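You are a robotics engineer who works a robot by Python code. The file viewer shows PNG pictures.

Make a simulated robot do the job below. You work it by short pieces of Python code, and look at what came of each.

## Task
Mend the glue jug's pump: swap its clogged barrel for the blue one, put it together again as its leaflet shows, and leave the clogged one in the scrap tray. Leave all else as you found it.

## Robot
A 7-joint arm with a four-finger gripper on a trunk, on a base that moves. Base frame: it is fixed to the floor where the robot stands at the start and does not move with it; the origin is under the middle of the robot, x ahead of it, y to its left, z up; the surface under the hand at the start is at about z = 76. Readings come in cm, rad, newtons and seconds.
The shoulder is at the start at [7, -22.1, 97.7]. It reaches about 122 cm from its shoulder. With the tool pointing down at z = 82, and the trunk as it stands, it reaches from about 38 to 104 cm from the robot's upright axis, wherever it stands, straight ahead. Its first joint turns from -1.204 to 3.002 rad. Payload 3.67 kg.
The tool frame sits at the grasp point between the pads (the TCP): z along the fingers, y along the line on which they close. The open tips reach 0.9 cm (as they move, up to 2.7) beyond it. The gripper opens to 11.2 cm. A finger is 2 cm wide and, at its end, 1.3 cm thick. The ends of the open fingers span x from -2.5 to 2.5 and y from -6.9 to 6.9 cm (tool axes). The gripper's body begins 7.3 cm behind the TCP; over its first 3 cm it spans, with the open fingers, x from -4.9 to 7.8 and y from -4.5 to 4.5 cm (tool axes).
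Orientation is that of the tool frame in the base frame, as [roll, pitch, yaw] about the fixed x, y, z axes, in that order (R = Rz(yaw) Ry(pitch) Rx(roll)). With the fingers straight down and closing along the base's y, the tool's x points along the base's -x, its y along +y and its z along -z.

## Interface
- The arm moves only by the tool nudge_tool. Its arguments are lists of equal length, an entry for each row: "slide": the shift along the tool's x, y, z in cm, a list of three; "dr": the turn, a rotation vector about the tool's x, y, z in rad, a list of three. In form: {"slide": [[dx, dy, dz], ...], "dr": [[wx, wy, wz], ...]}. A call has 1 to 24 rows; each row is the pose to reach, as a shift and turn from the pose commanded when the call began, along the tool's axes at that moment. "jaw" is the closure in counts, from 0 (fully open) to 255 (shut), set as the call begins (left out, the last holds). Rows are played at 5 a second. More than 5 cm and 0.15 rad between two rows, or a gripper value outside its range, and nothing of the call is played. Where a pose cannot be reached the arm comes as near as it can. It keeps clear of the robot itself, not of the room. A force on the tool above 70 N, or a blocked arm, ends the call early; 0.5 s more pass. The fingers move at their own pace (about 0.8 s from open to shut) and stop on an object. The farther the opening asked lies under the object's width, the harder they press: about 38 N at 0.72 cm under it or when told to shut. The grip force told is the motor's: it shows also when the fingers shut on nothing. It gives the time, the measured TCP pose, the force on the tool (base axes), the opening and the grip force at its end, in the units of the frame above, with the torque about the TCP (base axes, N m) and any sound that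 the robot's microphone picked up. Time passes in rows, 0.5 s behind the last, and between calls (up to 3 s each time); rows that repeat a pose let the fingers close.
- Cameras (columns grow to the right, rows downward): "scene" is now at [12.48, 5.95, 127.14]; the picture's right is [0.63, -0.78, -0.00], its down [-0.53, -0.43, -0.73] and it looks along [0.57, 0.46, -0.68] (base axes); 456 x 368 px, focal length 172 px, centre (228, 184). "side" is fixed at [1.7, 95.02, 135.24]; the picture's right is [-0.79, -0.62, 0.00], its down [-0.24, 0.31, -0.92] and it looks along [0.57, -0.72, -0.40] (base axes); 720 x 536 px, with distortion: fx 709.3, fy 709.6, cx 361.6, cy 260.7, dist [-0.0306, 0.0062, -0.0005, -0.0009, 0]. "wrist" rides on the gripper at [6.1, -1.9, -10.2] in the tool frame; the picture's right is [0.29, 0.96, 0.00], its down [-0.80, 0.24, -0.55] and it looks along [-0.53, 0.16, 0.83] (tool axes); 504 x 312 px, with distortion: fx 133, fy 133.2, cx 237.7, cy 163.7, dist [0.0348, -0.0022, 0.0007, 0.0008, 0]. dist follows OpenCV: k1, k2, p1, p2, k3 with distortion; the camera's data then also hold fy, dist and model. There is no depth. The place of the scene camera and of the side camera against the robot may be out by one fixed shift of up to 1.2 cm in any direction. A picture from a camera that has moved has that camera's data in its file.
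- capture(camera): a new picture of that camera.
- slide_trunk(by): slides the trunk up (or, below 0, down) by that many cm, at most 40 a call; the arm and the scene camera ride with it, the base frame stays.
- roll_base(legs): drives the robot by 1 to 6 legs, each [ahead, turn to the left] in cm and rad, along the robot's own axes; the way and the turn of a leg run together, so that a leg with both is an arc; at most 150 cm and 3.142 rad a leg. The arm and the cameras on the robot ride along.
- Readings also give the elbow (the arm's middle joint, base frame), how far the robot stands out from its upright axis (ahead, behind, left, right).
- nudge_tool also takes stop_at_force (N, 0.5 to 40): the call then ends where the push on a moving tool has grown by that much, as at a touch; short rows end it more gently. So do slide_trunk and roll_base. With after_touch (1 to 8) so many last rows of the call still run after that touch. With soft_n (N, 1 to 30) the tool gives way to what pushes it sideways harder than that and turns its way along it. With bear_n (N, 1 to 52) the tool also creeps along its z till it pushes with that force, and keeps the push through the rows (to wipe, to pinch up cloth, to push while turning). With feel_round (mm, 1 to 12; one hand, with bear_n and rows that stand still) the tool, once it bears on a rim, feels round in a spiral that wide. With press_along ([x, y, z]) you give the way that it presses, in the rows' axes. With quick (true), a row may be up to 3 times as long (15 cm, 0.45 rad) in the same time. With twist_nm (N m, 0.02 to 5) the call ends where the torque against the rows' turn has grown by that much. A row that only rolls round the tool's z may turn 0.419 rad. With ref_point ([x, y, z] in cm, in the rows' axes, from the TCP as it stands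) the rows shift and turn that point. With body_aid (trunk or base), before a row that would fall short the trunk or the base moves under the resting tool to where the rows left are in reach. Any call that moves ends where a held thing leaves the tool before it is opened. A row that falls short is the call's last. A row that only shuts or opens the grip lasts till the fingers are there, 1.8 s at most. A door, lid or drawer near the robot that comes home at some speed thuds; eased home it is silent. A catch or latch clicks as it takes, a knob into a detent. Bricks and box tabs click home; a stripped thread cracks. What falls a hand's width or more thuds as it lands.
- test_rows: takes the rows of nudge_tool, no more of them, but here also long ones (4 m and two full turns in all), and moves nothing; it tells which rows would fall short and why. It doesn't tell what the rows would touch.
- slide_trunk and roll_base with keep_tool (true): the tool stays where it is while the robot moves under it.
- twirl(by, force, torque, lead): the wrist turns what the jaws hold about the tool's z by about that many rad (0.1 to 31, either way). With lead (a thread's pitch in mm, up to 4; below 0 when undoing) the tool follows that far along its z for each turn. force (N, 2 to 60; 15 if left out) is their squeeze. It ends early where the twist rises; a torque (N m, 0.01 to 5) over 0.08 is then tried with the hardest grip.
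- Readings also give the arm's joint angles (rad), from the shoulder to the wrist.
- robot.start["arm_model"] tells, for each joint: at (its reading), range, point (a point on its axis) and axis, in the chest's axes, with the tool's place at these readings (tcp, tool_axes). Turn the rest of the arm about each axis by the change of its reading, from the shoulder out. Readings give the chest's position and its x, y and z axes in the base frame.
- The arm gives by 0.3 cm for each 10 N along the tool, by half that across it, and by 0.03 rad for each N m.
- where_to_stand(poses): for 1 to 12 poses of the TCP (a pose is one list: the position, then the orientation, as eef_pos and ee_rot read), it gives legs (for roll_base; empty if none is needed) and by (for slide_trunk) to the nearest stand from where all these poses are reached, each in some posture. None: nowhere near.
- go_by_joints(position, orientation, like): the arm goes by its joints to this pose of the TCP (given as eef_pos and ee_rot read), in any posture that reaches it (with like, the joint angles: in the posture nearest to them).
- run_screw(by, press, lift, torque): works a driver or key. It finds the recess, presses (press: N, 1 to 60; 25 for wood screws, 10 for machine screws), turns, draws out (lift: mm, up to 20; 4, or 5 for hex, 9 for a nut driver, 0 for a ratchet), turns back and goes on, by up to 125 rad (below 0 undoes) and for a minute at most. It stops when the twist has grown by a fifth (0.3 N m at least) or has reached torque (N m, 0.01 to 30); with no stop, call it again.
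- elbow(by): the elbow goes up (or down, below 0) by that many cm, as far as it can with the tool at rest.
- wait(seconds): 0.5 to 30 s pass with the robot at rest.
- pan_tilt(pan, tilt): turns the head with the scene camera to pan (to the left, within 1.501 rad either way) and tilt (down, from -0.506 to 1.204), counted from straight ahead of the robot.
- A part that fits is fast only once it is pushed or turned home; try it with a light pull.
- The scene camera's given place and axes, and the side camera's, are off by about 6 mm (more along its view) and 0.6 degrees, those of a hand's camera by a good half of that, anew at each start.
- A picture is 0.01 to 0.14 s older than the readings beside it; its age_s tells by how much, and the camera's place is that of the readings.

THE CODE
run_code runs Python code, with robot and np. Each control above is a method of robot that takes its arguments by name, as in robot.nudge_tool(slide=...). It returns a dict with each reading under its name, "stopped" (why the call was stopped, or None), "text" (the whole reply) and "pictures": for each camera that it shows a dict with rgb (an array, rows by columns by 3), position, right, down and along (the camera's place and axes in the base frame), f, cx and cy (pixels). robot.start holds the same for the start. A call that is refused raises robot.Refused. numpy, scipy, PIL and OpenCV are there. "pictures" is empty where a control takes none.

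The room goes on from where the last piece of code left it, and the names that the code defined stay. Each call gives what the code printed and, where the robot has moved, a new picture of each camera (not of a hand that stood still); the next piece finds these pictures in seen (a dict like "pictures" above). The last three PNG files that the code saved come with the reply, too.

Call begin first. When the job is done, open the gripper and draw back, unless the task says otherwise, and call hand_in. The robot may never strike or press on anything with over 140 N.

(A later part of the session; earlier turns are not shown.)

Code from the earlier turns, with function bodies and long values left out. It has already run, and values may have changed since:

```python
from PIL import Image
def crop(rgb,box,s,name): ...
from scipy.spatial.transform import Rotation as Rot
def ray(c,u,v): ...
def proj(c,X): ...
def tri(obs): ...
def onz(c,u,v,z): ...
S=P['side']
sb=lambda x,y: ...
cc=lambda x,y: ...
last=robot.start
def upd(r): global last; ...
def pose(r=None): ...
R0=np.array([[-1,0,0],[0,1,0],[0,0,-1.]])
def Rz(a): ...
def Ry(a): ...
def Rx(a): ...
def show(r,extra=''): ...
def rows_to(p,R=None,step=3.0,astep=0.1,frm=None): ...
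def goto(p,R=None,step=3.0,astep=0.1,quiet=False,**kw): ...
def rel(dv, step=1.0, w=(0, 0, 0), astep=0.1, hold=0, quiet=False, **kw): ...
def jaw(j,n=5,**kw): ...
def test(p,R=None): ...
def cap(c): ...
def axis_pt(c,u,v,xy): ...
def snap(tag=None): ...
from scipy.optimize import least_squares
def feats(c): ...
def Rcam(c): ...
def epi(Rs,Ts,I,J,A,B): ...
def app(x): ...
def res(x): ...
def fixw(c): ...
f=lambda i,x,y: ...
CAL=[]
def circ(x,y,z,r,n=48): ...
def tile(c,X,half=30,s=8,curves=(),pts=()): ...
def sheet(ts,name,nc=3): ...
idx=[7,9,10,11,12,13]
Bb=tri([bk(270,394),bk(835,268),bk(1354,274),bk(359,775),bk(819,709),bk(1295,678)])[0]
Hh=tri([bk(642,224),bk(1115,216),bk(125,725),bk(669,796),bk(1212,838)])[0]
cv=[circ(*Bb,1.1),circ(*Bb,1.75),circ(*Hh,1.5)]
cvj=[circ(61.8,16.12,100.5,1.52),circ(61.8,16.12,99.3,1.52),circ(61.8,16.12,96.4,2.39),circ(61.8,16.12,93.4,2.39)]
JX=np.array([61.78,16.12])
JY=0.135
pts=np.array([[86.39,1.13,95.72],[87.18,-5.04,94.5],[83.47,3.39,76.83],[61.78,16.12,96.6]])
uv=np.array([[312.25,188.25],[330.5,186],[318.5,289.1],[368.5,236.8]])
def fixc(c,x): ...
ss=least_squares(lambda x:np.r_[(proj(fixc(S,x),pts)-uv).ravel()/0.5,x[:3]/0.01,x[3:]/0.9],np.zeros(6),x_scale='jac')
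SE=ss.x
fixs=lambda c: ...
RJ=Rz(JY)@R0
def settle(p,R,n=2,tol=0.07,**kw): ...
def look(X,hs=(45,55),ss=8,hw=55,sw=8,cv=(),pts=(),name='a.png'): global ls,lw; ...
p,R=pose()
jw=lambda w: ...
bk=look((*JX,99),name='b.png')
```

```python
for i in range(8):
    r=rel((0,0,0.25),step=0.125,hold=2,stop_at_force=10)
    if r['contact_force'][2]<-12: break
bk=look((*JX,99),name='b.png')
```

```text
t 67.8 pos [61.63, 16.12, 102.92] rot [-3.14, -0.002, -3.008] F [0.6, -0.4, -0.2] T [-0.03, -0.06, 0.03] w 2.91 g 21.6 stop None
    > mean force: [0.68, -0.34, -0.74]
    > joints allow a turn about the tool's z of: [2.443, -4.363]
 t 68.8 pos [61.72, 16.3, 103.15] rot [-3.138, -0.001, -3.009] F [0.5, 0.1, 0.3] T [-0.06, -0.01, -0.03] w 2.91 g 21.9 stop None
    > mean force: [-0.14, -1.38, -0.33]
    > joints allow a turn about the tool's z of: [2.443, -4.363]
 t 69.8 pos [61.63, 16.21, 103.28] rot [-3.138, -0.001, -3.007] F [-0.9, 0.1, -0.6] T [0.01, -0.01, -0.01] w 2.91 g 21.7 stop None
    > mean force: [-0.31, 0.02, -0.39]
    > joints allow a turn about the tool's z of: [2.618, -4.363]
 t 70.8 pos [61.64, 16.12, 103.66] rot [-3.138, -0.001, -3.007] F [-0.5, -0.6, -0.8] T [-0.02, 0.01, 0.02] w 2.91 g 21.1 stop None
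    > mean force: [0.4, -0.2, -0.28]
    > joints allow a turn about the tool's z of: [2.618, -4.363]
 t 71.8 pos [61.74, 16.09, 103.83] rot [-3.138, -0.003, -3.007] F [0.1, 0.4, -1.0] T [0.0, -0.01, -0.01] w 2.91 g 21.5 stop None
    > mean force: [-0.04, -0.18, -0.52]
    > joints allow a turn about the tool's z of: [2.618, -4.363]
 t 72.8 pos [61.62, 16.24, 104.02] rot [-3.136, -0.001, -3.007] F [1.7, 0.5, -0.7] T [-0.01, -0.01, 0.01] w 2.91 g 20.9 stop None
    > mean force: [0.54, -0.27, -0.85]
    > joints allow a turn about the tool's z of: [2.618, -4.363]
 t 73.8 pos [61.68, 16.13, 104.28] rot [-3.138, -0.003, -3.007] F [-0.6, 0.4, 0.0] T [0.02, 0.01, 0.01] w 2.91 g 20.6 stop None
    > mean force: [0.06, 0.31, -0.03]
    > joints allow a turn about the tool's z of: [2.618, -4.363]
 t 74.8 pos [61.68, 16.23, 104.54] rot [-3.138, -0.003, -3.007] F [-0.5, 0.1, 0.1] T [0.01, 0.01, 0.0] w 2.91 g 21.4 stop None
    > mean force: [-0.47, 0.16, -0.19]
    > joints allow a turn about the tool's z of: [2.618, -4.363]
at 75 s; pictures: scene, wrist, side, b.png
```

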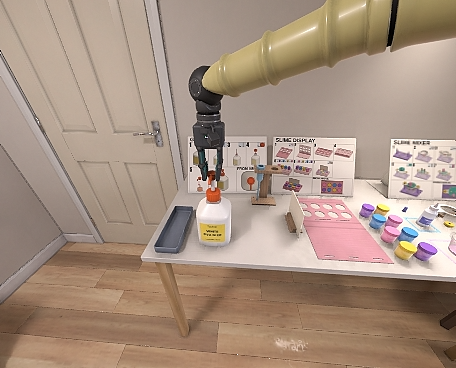

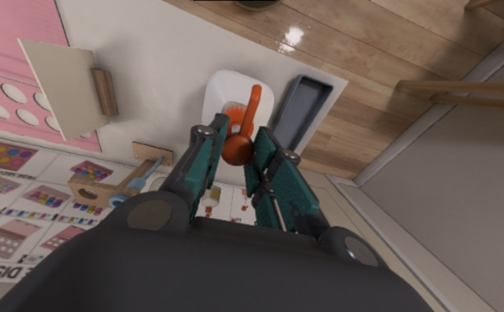

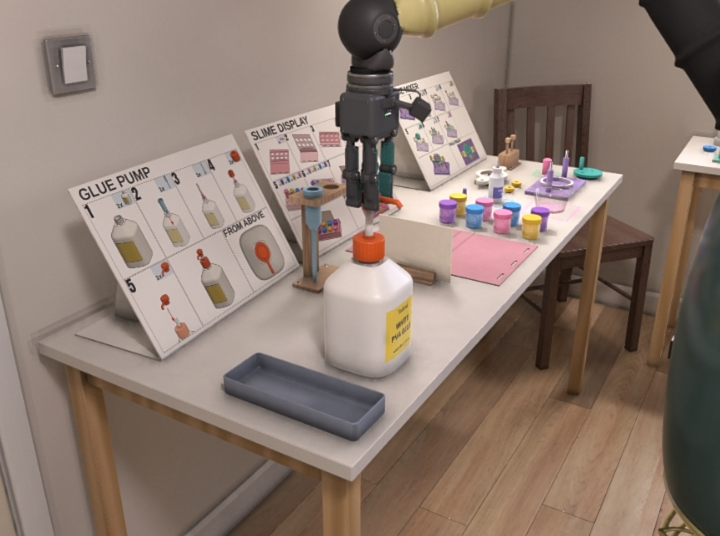

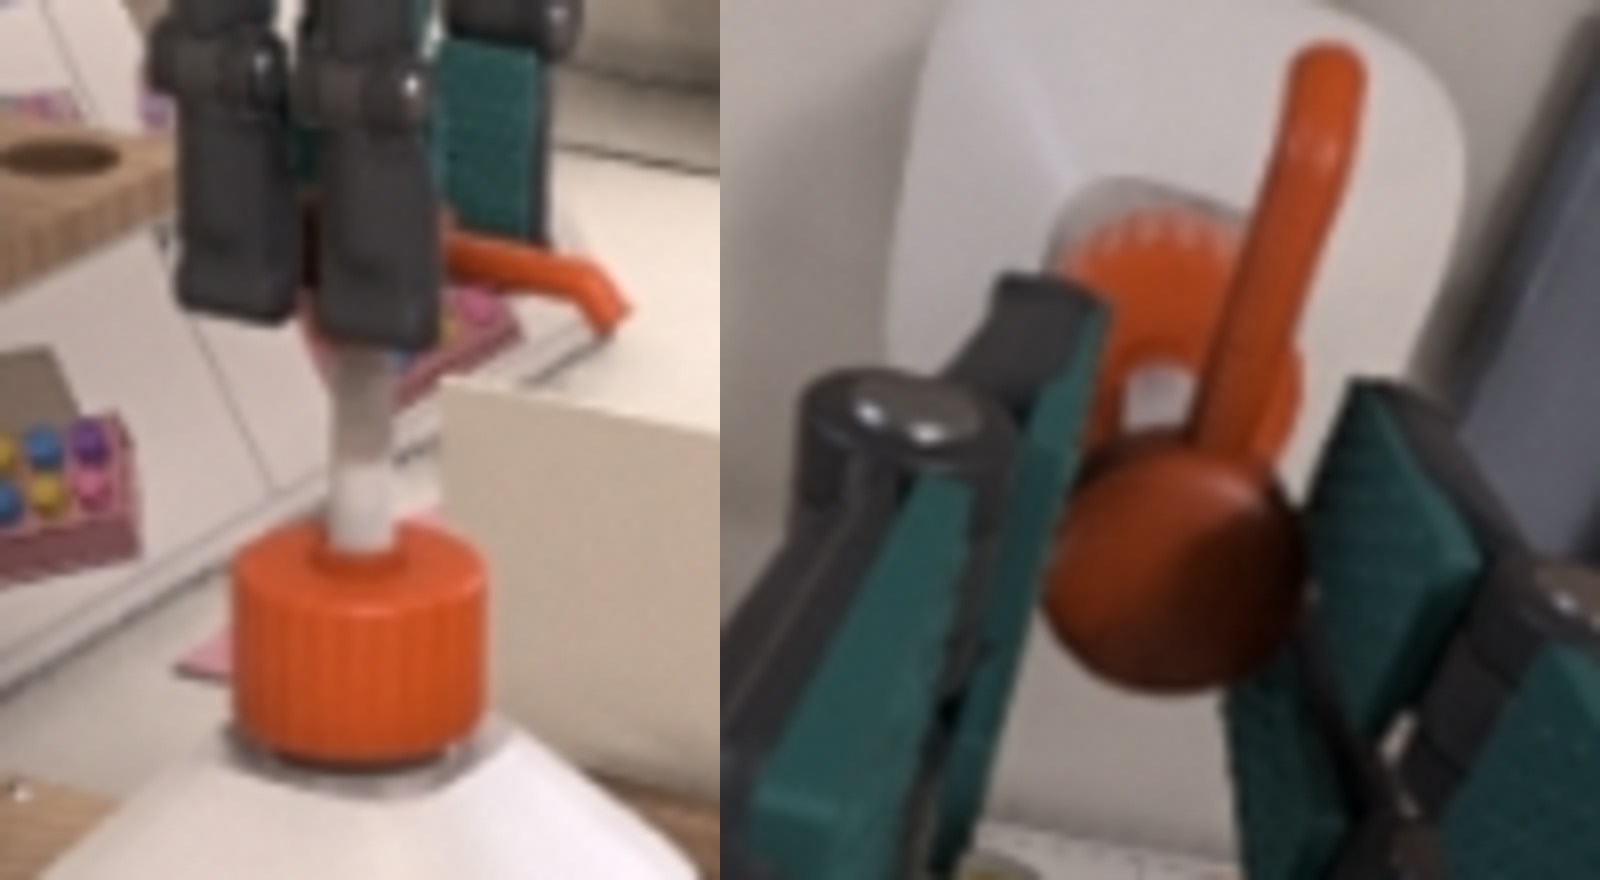

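```python
_show=show
def show(r,extra=''):
    m=r.get('mean force')
    print(extra,'t',r['time_s'],'pos',r['eef_pos'],'rot',r['ee_rot'],'F',m if m is not None else r['contact_force'],'T',r['wrist_torque'],'w',r['width'],'g',r['grasp_force'],'STOP '+str(r['stopped']) if r['stopped'] else '')
    known=('time_s','eef_pos','ee_rot','contact_force','wrist_torque','width','grasp_force','joint','elbow','trunk travel','robot x','stands out','chest ','head pan','mean force')
    for l in r['text'].split('\n'):
        if not l.startswith(known) and l.strip(): print('    >',l)
Fm=lambda r=None:np.array((r or last).get('mean force',(r or last)['contact_force']))
for i in range(10):
    r=rel((0,0,0.4),step=0.1,hold=2,stop_at_force=4)
    if Fm()[2]<-3 or r['stopped']: break
bk=look((*JX,100.5),name='b.png')
```

```text
t 76.2 pos [61.56, 16.23, 105.03] rot [-3.136, -0.001, -3.007] F [0.04, -0.03, -0.06] T [0.04, -0.03, 0.0] w 2.91 g 21.6 
 t 77.6 pos [61.59, 16.13, 105.22] rot [-3.136, 0.001, -3.007] F [0.65, -0.45, -0.24] T [-0.01, -0.02, 0.0] w 2.91 g 21.5 
 t 79.0 pos [61.76, 16.1, 105.77] rot [-3.138, -0.001, -3.007] F [-0.33, -0.07, -0.77] T [0.04, 0.01, -0.04] w 2.91 g 21.1 
 t 80.4 pos [61.8, 16.14, 106.11] rot [-3.138, -0.003, -3.007] F [0.08, -0.1, 0.14] T [-0.02, 0.02, 0.01] w 2.91 g 20.9 
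 t 81.8 pos [61.68, 16.2, 106.6] rot [-3.138, -0.003, -3.007] F [-0.37, 0.29, -2.21] T [0.04, 0.02, -0.02] w 2.91 g 21.0 
 t 83.2 pos [61.6, 16.13, 106.55] rot [-3.138, -0.001, -3.007] F [0.4, 0.2, 0.1] T [0.0, 0.02, -0.02] w 2.91 g 20.9 STOP stopped in row 4: the force on the tool changed by as much as was asked; the commanded pose now lies on the row's line, as far along as the tool got
    > stopped in row 4: the force on the tool changed by as much as was asked; the commanded pose now lies on the row's line, as far along as the tool got
at 83 s; pictures: scene, wrist, side, b.png
```

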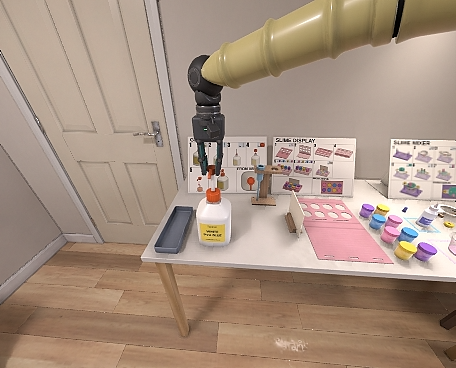

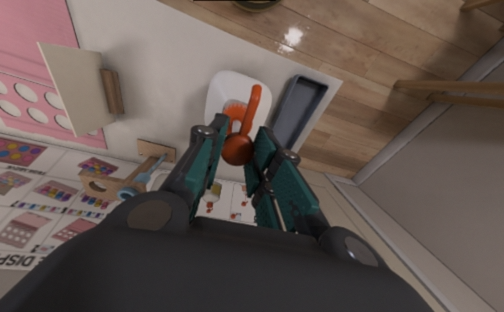

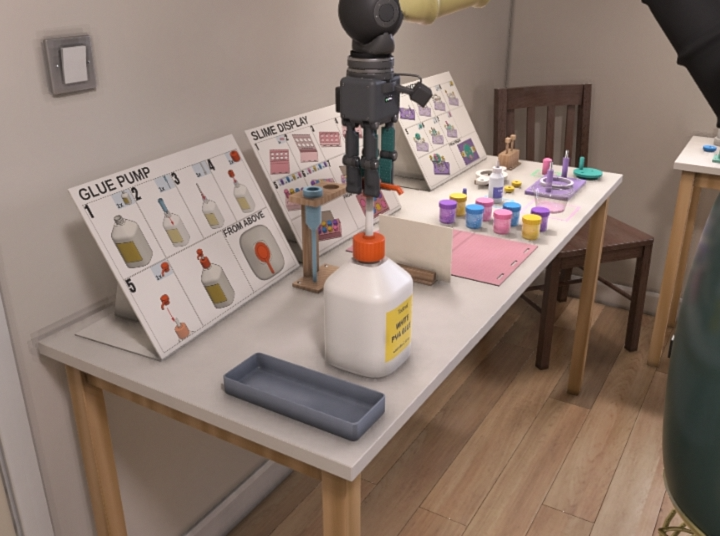

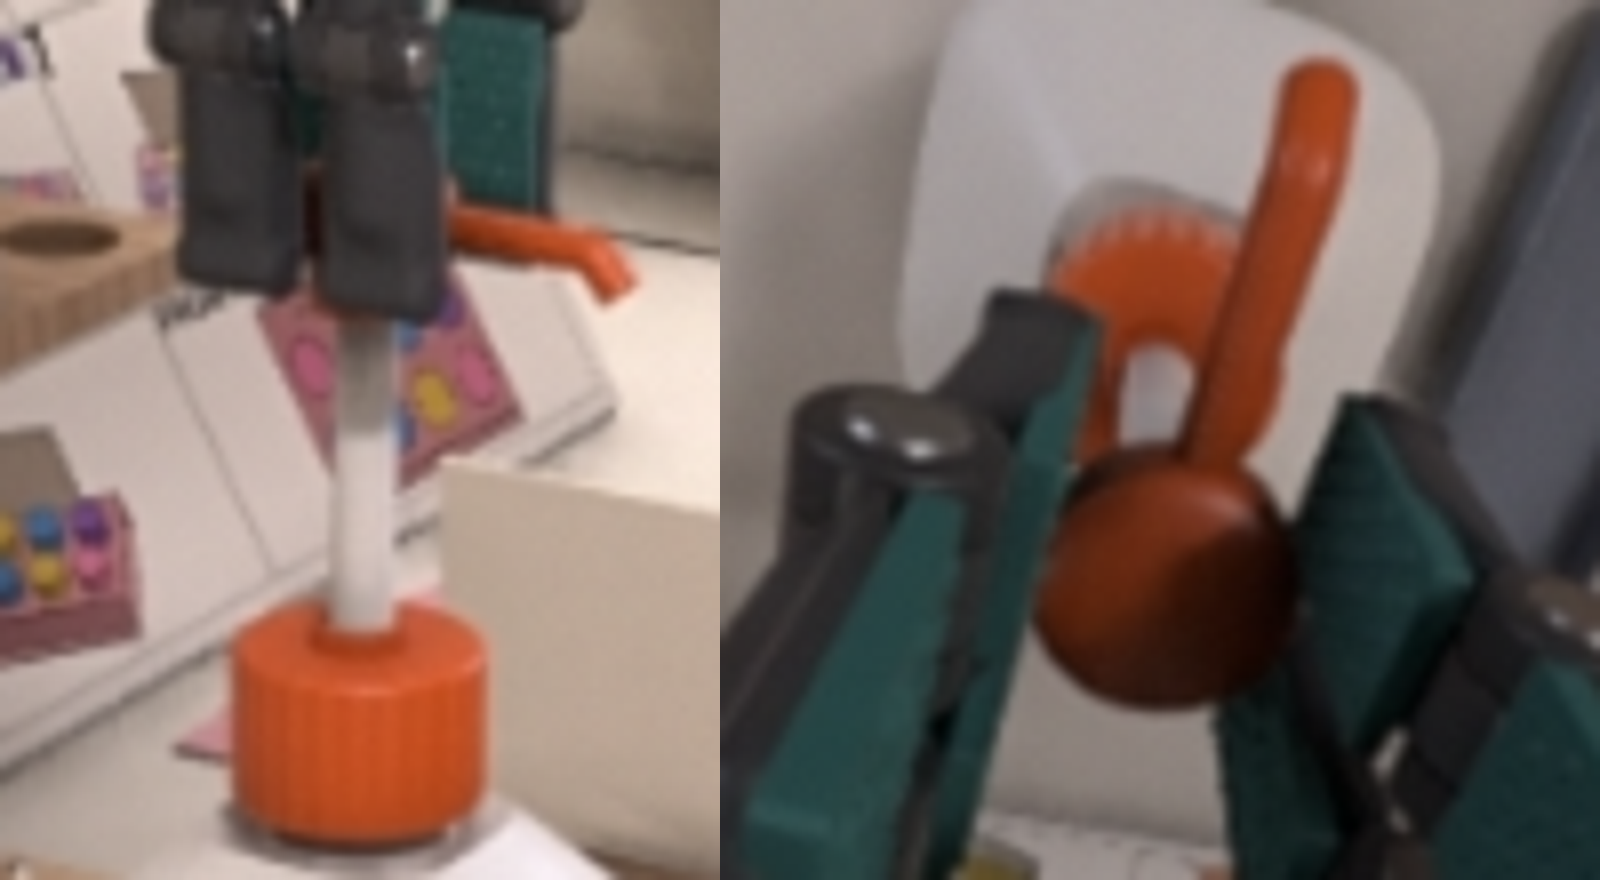

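```python
jaw(jw(2.0),4)
for i in range(12):
    r=rel((0,0,0.1),step=0.1,hold=3)
    if Fm()[2]<-13 or r['stopped']: break
bk=look((*JX,100.5),name='b.png')
```

```text
jaw t 84.1 pos [61.75, 16.08, 106.56] rot [-3.138, -0.003, -3.007] F [-0.05, -0.2, -0.32] T [0.02, 0.02, -0.01] w 2.91 g 37.4 
 t 85.0 pos [61.78, 16.07, 106.57] rot [-3.138, -0.003, -3.007] F [-0.27, 0.24, -2.15] T [0.04, 0.03, 0.04] w 2.91 g 37.0 
 t 85.9 pos [61.72, 16.12, 106.57] rot [-3.136, -0.001, -3.007] F [0.94, -0.5, -5.59] T [-0.07, 0.0, 0.01] w 2.91 g 37.0 
 t 86.8 pos [61.79, 16.1, 106.59] rot [-3.138, -0.003, -3.007] F [0.68, -0.69, -7.5] T [-0.02, -0.02, 0.03] w 2.91 g 37.1 
 t 87.7 pos [61.78, 16.31, 106.6] rot [-3.136, -0.001, -3.007] F [0.78, -0.49, -8.1] T [0.0, -0.04, 0.01] w 2.91 g 37.0 
 t 88.6 pos [61.78, 16.31, 106.6] rot [-3.136, -0.001, -3.007] F [0.69, -0.83, -7.96] T [0.01, -0.01, 0.01] w 2.91 g 36.8 
 t 89.5 pos [61.64, 16.27, 106.91] rot [-3.138, -0.001, -3.007] F [0.84, -0.52, -8.41] T [-0.04, -0.02, -0.01] w 2.91 g 36.8 
 t 90.4 pos [61.59, 16.15, 107.33] rot [-3.138, -0.001, -3.007] F [-0.02, -0.14, -0.74] T [-0.01, 0.01, -0.01] w 2.91 g 37.0 
    > heard: pop
 t 91.3 pos [61.52, 16.24, 107.31] rot [-3.138, -0.001, -3.007] F [-0.03, 0.01, -0.4] T [0.03, 0.02, 0.02] w 2.91 g 36.7 
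 t 92.2 pos [61.64, 16.25, 107.41] rot [-3.138, -0.001, -3.007] F [0.14, -0.12, -0.1] T [0.0, -0.01, 0.02] w 2.91 g 37.2 
 t 93.1 pos [61.56, 16.29, 107.61] rot [-3.138, -0.001, -3.007] F [0.27, 0.07, 0.01] T [-0.01, -0.04, 0.01] w 2.91 g 37.2 
 t 94.0 pos [61.69, 16.17, 107.67] rot [-3.138, -0.001, -3.007] F [-0.13, -0.27, -0.4] T [0.02, -0.01, -0.02] w 2.91 g 37.0 
 t 94.9 pos [61.64, 16.31, 107.68] rot [-3.138, -0.001, -3.007] F [-0.33, -0.05, -0.15] T [-0.03, 0.03, 0.0] w 2.91 g 36.4
at 95 s; pictures: scene, wrist, side, b.png
```

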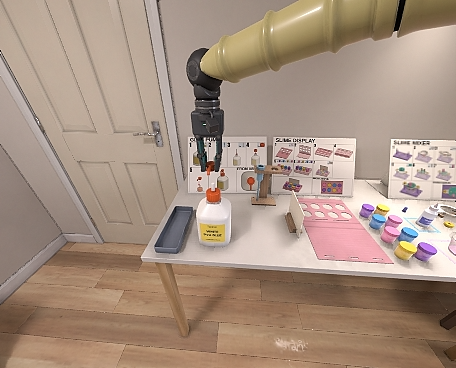

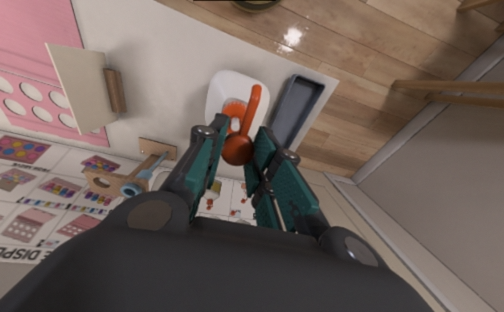

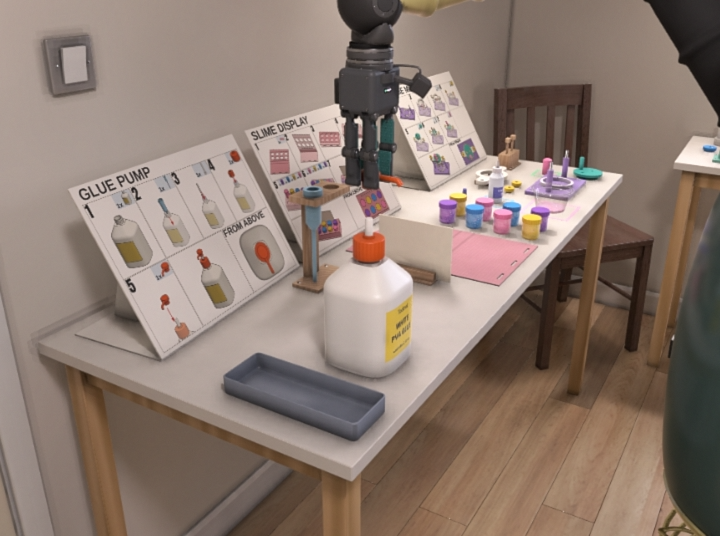

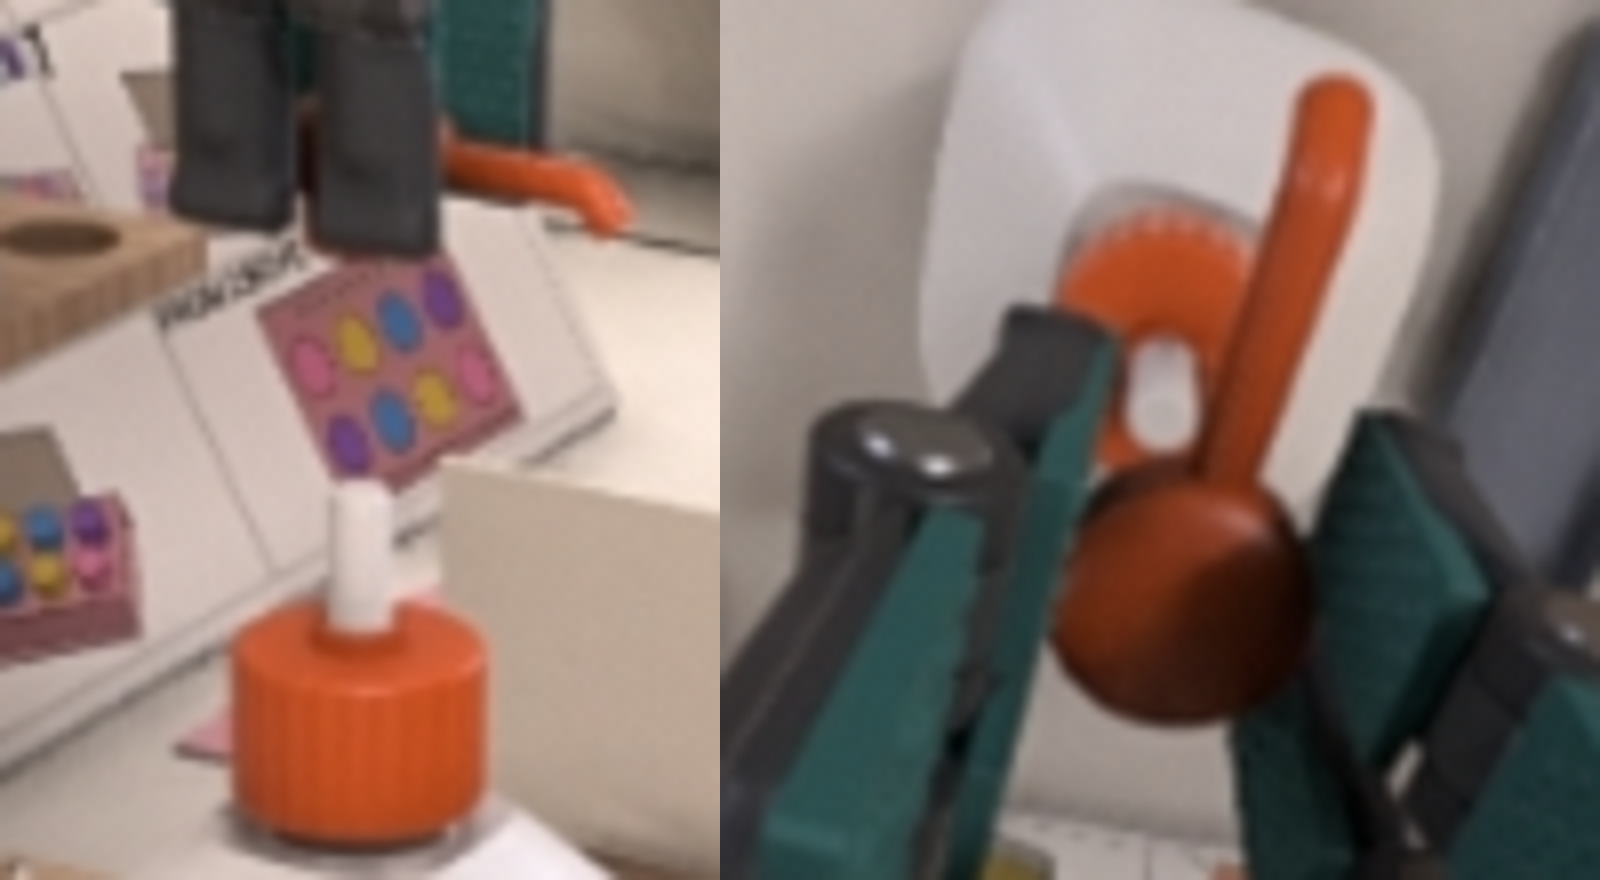

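```python
print('stem top',axis_pt(*bk(361,490),JX)[0])
head_in_hand=lw
HP=np.array([60.8,-3.0])
goto((*JX,109),RJ,quiet=True); goto((*HP,109),RJ,quiet=True); goto((*HP,82),RJ,step=2.5); settle((*HP,81),RJ,n=1)
bk=look((*HP,78),name='a.png')
r=rel((0,0,-2.4),step=0.1,stop_at_force=2.5)
bk=look((*HP,78),name='b.png')
```

```text
stem top [61.78 16.12 99.62]
 t 100.1 pos [60.75, -3.24, 82.33] rot [-3.141, 0.001, -3.003] F [-0.3, 0.1, -0.4] T [0.01, -0.04, 0.03] w 2.91 g 37.3 
settled t 100.7 pos [60.77, -2.91, 80.92] rot [-3.141, 0.001, -3.003] F [0.0, 0.4, 0.2] T [-0.04, 0.01, -0.01] w 2.91 g 36.3 
 t 104.6 pos [60.88, -3.01, 79.28] rot [-3.141, 0.001, -3.003] F [-0.7, 1.1, 1.0] T [0.03, -0.01, 0.01] w 2.91 g 36.3 STOP stopped in row 17: the force on the tool changed by as much as was asked; the commanded pose now lies on the row's line, as far along as the tool got
    > stopped in row 17: the force on the tool changed by as much as was asked; the commanded pose now lies on the row's line, as far along as the tool got
at 105 s; pictures: scene, wrist, side, a.png, b.png
```

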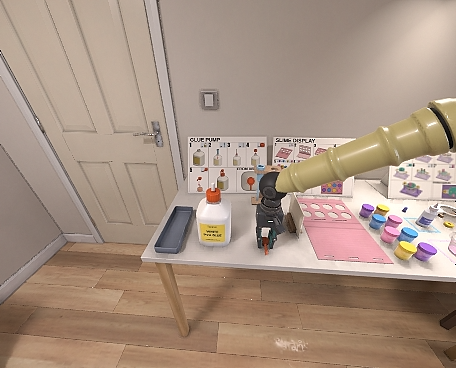

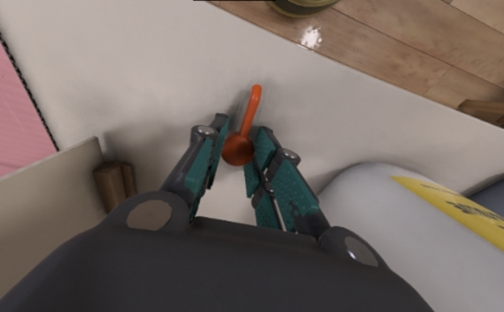

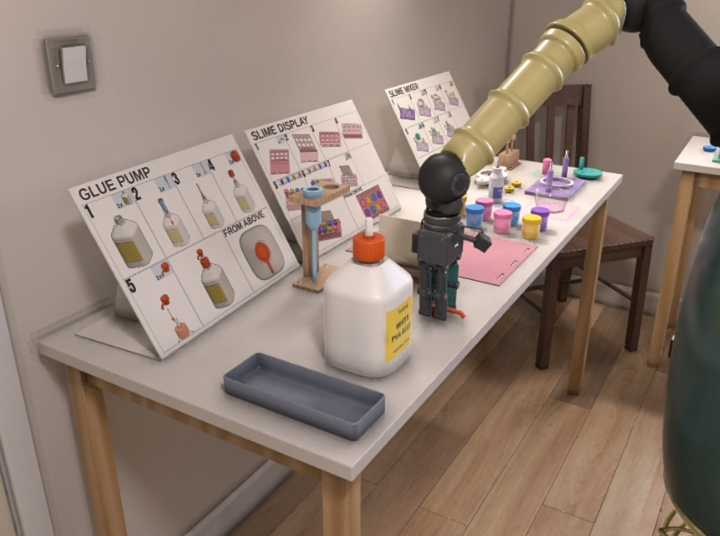

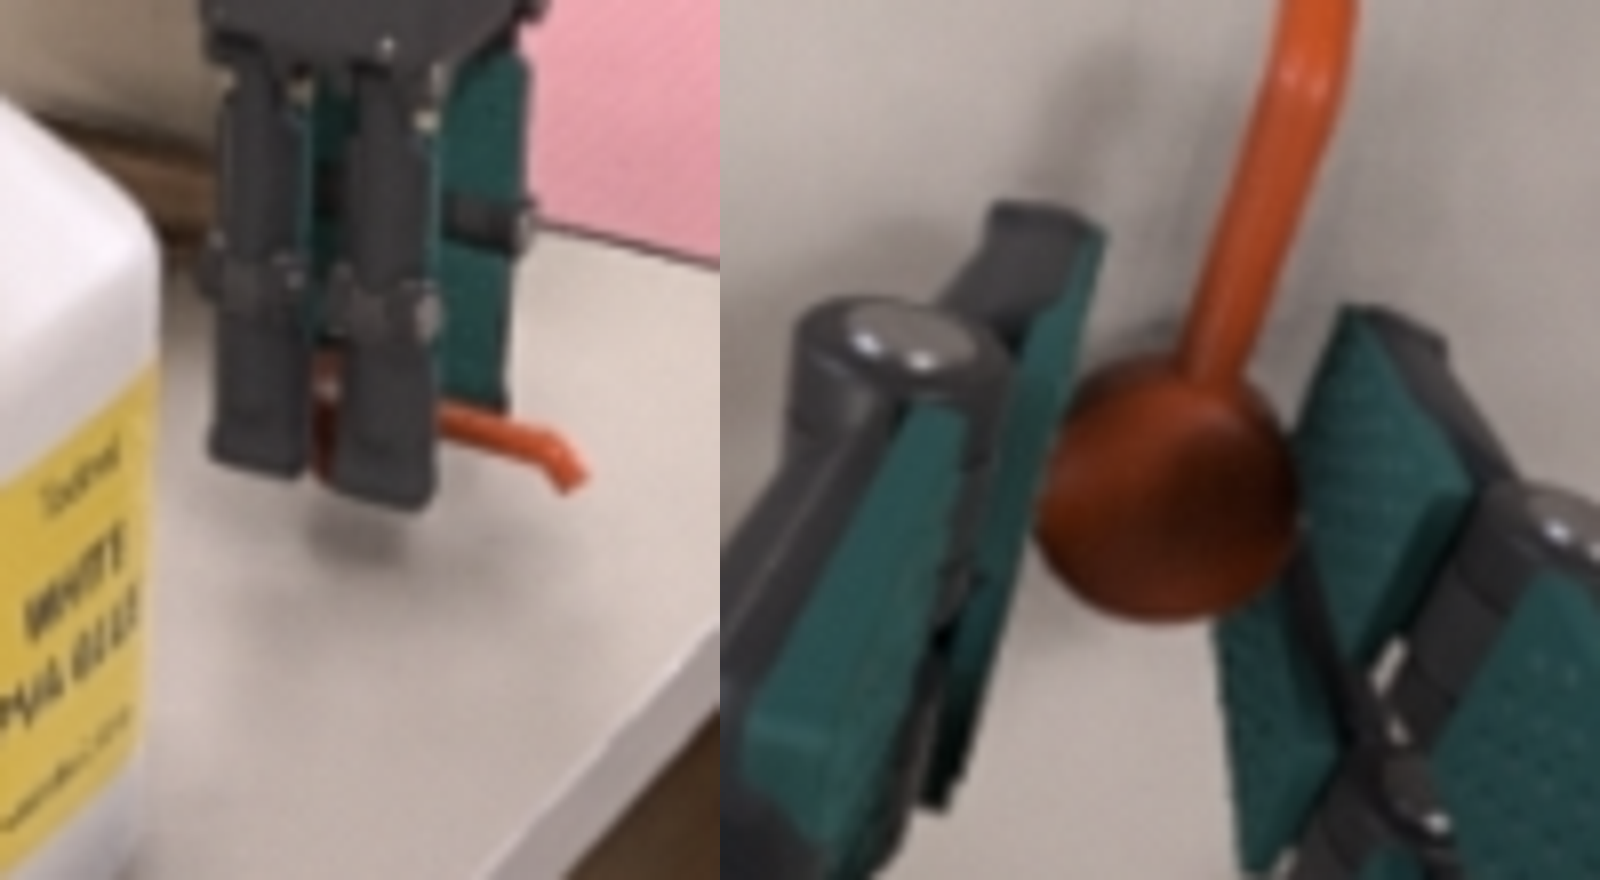

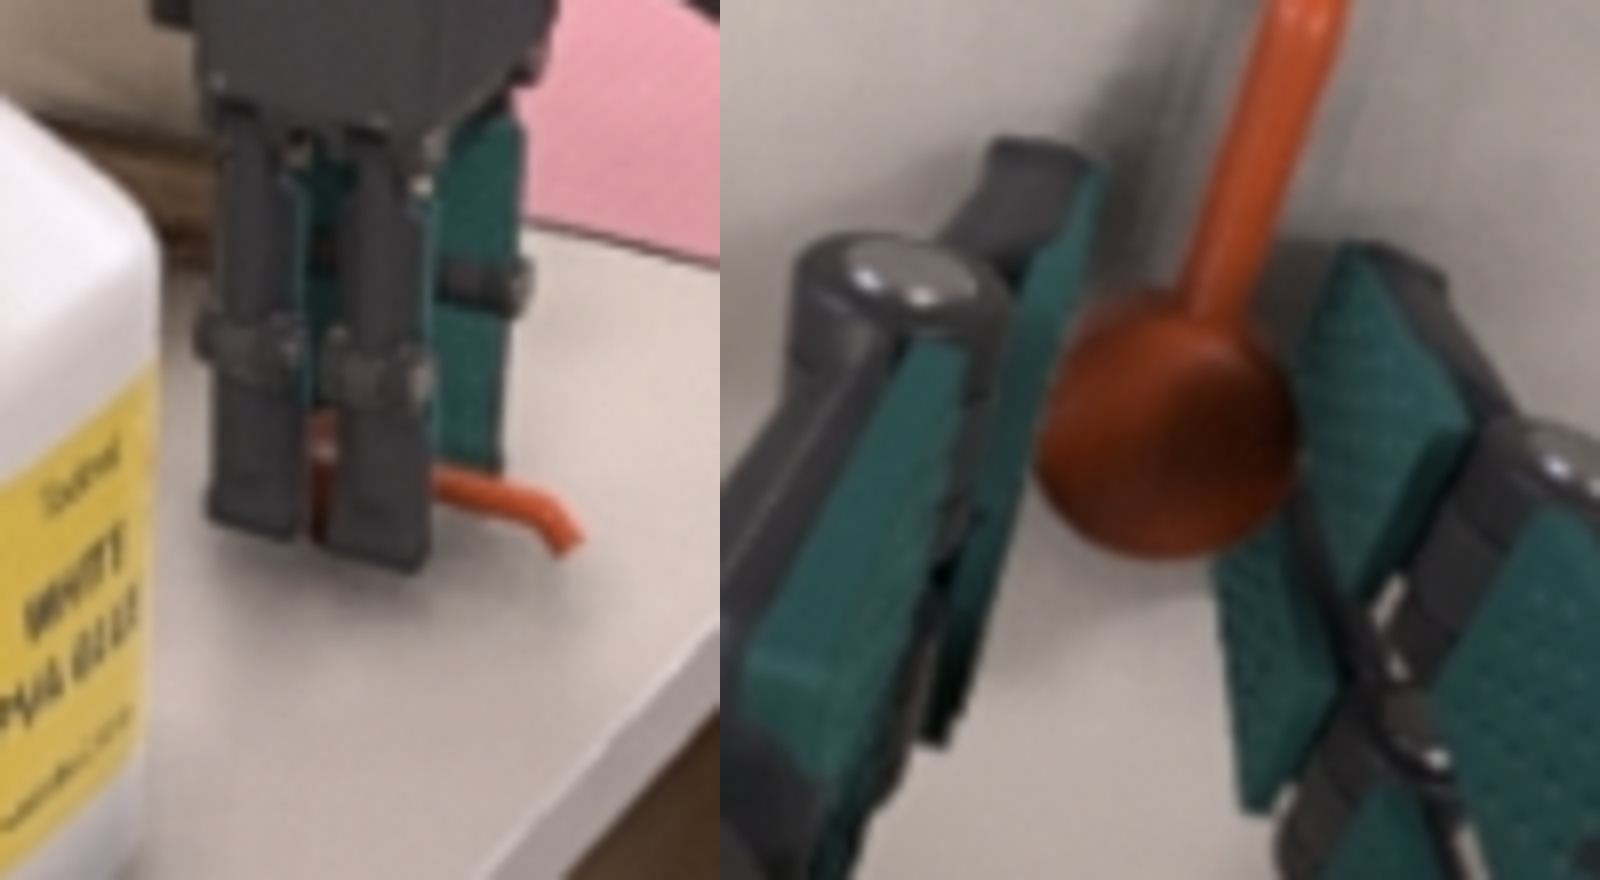

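```python
HEADPOSE=pose()
jaw(jw(3.4),4); jaw(jw(5.0),4)
bk=look((*HP,78),name='a.png')
rel((0,0,6),step=1.5,quiet=True)
bk=look((*HP,78),name='b.png')
goto((*HP,106),RJ,quiet=True); goto((*JX,105),RJ,jaw=jw(6.5)); settle((*JX,104),RJ)
```

```text
jaw t 106.0 pos [60.8, -2.87, 79.21] rot [-3.141, 0.001, -3.003] F [0.12, 0.01, 0.29] T [0.02, 0.0, 0.02] w 3.46 g 0.2 
jaw t 107.2 pos [60.82, -2.89, 79.19] rot [3.14, 0.0, -3.003] F [-0.05, -0.11, 0.25] T [-0.01, 0.02, -0.03] w 4.93 g 0.1 
 t 112.3 pos [61.56, 16.2, 104.98] rot [-3.136, -0.001, -3.003] F [-0.2, 0.1, 0.8] T [-0.01, 0.01, -0.01] w 6.58 g 0.1 
settled t 113.6 pos [61.96, 16.14, 104.13] rot [3.135, -0.001, -3.014] F [-0.2, -0.3, 0.5] T [-0.03, 0.03, 0.01] w 6.58 g 0.0
at 114 s; pictures: scene, wrist, side, a.png, b.png
```

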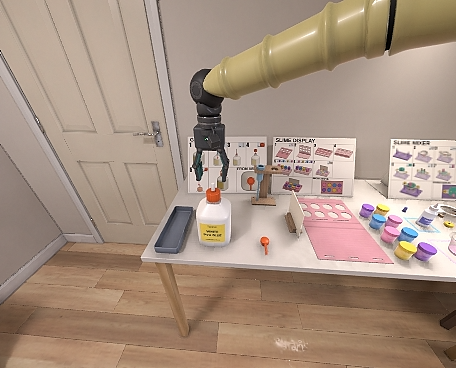

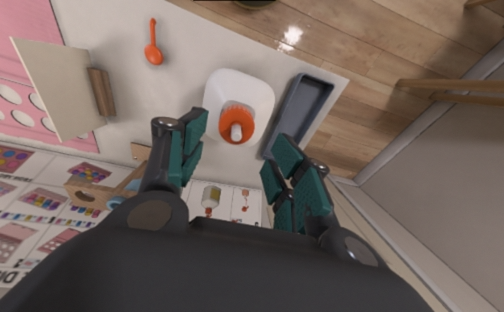

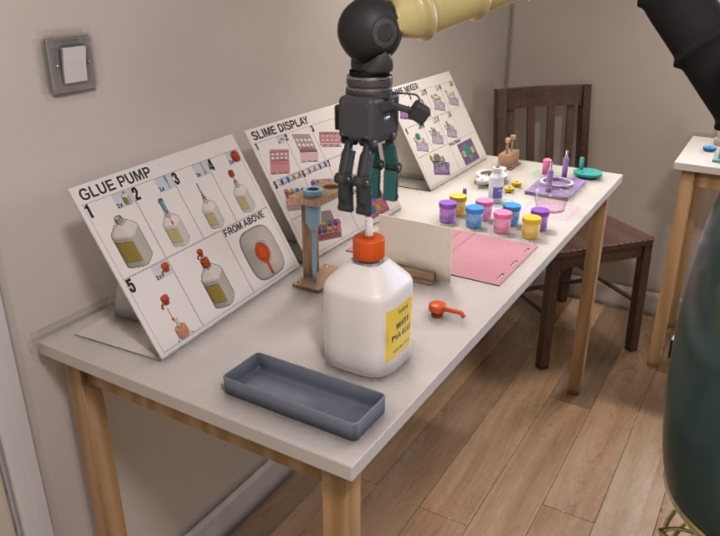

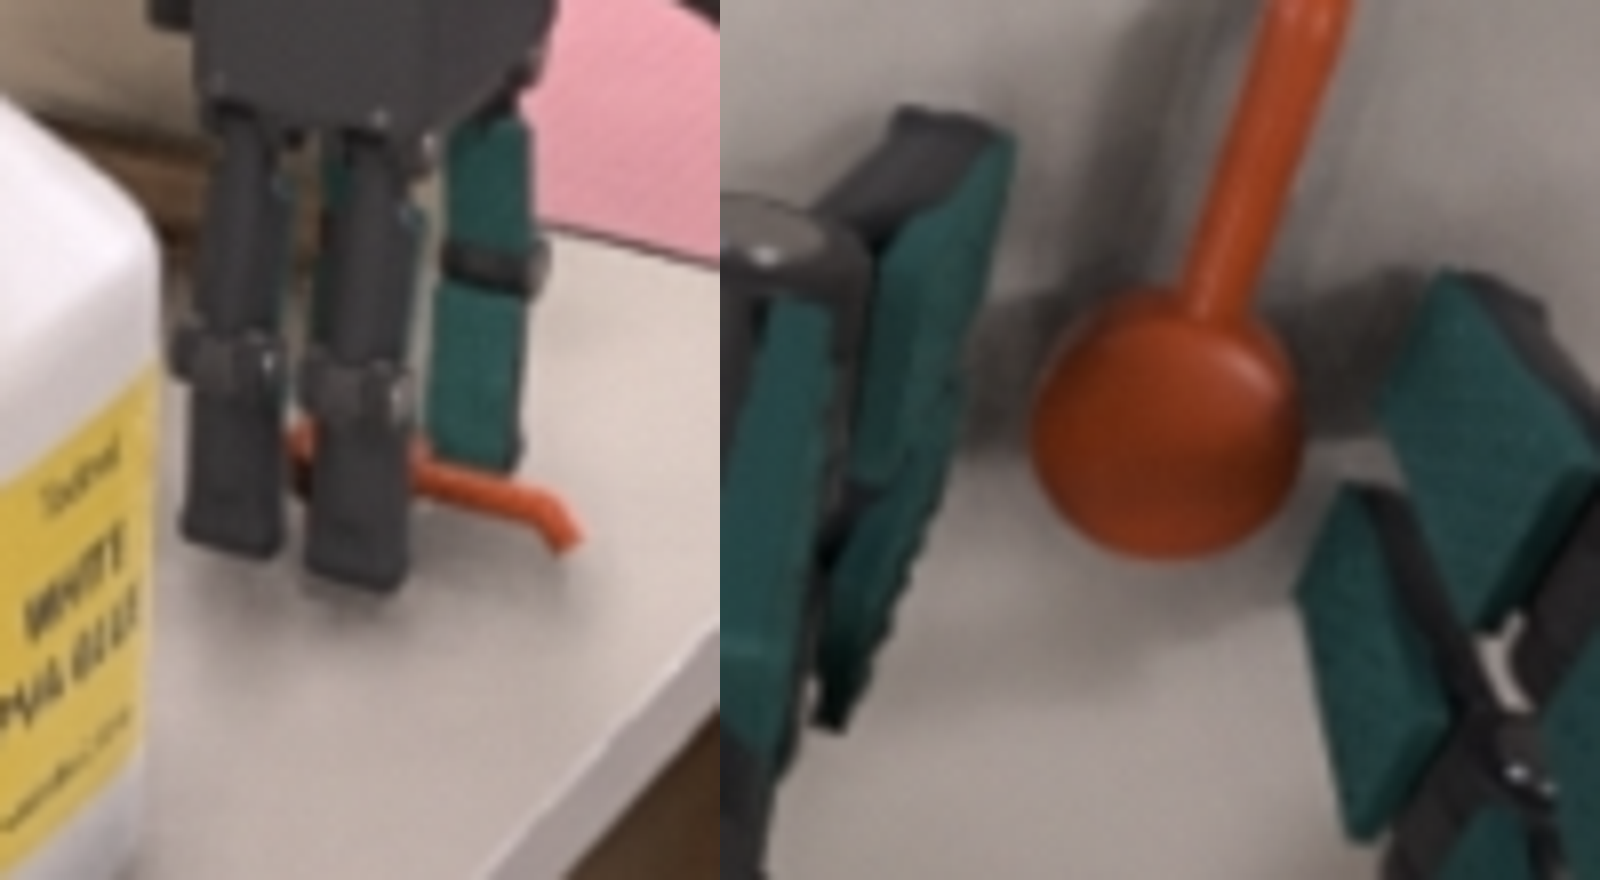

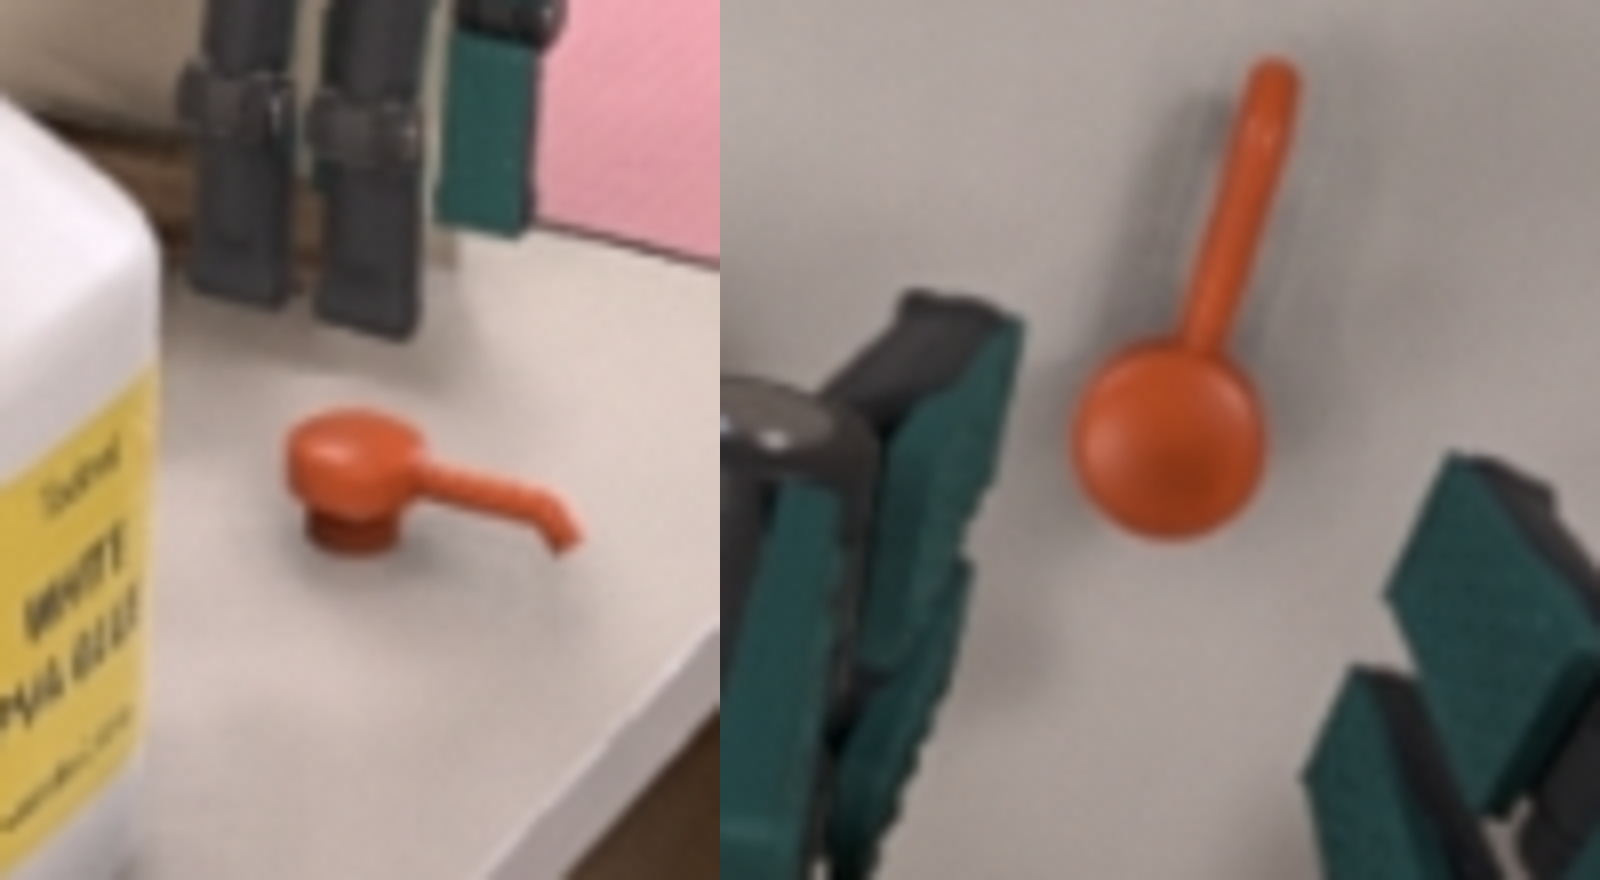

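```python
# keep an estimate of the commanded pose (the readings scatter about it by ~0.1 cm)
cP,cR=pose(); cK=1.0
def nud(ds,ws,track=True,**kw):
    global cP,cR,cK
    r=upd(robot.nudge_tool(slide=[list(map(float,d)) for d in ds],dr=[list(map(float,w)) for w in ws],**kw))
    p,R=pose()
    if r['stopped'] or not track or any(k in kw for k in('soft_n','bear_n','ref_point')):
        cP,cR,cK=p,R,1.0
    else:
        cP=cP+cR@np.array(ds[-1],float); cR=cR@Rot.from_rotvec(ws[-1]).as_matrix()
        if np.linalg.norm(Fm())<2.5:
            K=max(cK/(1+cK),0.2); cK=K
            cP=cP+K*(p-cP); cR=cR@Rot.from_rotvec(K*Rot.from_matrix(cR.T@R).as_rotvec()).as_matrix()
    return r
def sync():
    global cP,cR,cK
    cP,cR=pose(); cK=1.0
def goto(p,R=None,step=3.0,astep=0.12,hold=0,quiet=False,**kw):
    if R is None: R=cR
    while True:
        d,w,n=rows_to(p,R,step,astep,frm=(cP,cR))
        m=min(n,24-hold); fr=[(i+1)/n for i in range(m)]; fr+=[fr[-1]]*hold
        r=nud([d*f for f in fr],[w*f for f in fr],**kw)
        if n<=m or r['stopped']: break
    if not quiet or r['stopped']: show(r)
    return r
def rel(dv,step=1.0,w=(0,0,0),**kw): return goto(cP+np.array(dv,float),Rot.from_rotvec(w).as_matrix()@cR,step=step,**kw)
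def jaw(j,n=5,**kw):
    r=nud([[0,0,0]]*n,[[0,0,0]]*n,jaw=int(j),**kw); show(r,'jaw'); return r
goto((*JX,102),RJ,quiet=True); goto((*JX,100),RJ,quiet=True); goto((*JX,98),RJ,quiet=True,stop_at_force=5); goto((*JX,96.6),RJ,step=0.7,stop_at_force=5)
jaw(jw(4.9),4)
jaw(255,5)
bk=look((*JX,93),hs=(55,70),ss=6,name='a.png')
for i in range(6):
    r=rel((0,0,0),w=(0,0,0.05),astep=0.025,hold=2,twist_nm=0.8)
    if r['stopped']: break
bk=look((*JX,93),hs=(55,70),ss=6,name='b.png')
```

```text
t 117.3 pos [61.71, 16.1, 96.55] rot [-3.141, 0.0, -3.004] F [0.7, 0.2, 0.1] T [-0.02, -0.05, -0.02] w 6.58 g 0.1 
jaw t 118.4 pos [61.73, 16.08, 96.53] rot [-3.141, 0.0, -3.004] F [-0.16, -0.2, 0.13] T [-0.02, 0.01, 0.01] w 4.87 g 0.1 
jaw t 119.8 pos [61.89, 16.01, 96.45] rot [3.142, 0.001, -3.004] F [-0.15, -2.44, 0.44] T [0.0, 0.03, 0.0] w 4.59 g 37.3 
 t 120.9 pos [61.95, 16.1, 96.61] rot [-3.14, 0.002, -2.966] F [2.56, -0.41, 0.85] T [-0.04, -0.01, -0.22] w 4.59 g 37.3 
 t 122.6 pos [61.84, 16.19, 96.57] rot [3.14, 0.002, -2.912] F [-0.95, 0.2, -0.12] T [-0.02, -0.06, -0.09] w 4.59 g 37.6 
 t 123.7 pos [61.87, 16.16, 96.57] rot [3.14, 0.0, -2.859] F [-0.57, -1.84, -2.97] T [-0.03, 0.0, -0.1] w 4.59 g 37.8 
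 t 124.6 pos [61.84, 16.17, 96.57] rot [3.141, 0.0, -2.811] F [-1.35, -0.3, -2.69] T [0.01, 0.03, -0.09] w 4.59 g 37.3 
 t 125.7 pos [61.81, 16.14, 96.57] rot [3.141, 0.0, -2.764] F [-0.9, -0.45, -2.46] T [0.06, 0.01, -0.13] w 4.59 g 37.7 
 t 126.8 pos [61.85, 16.19, 96.57] rot [3.14, 0.001, -2.71] F [1.32, 0.9, -2.69] T [0.02, -0.05, -0.14] w 4.59 g 37.3
at 127 s; pictures: scene, wrist, side, a.png, b.png
```

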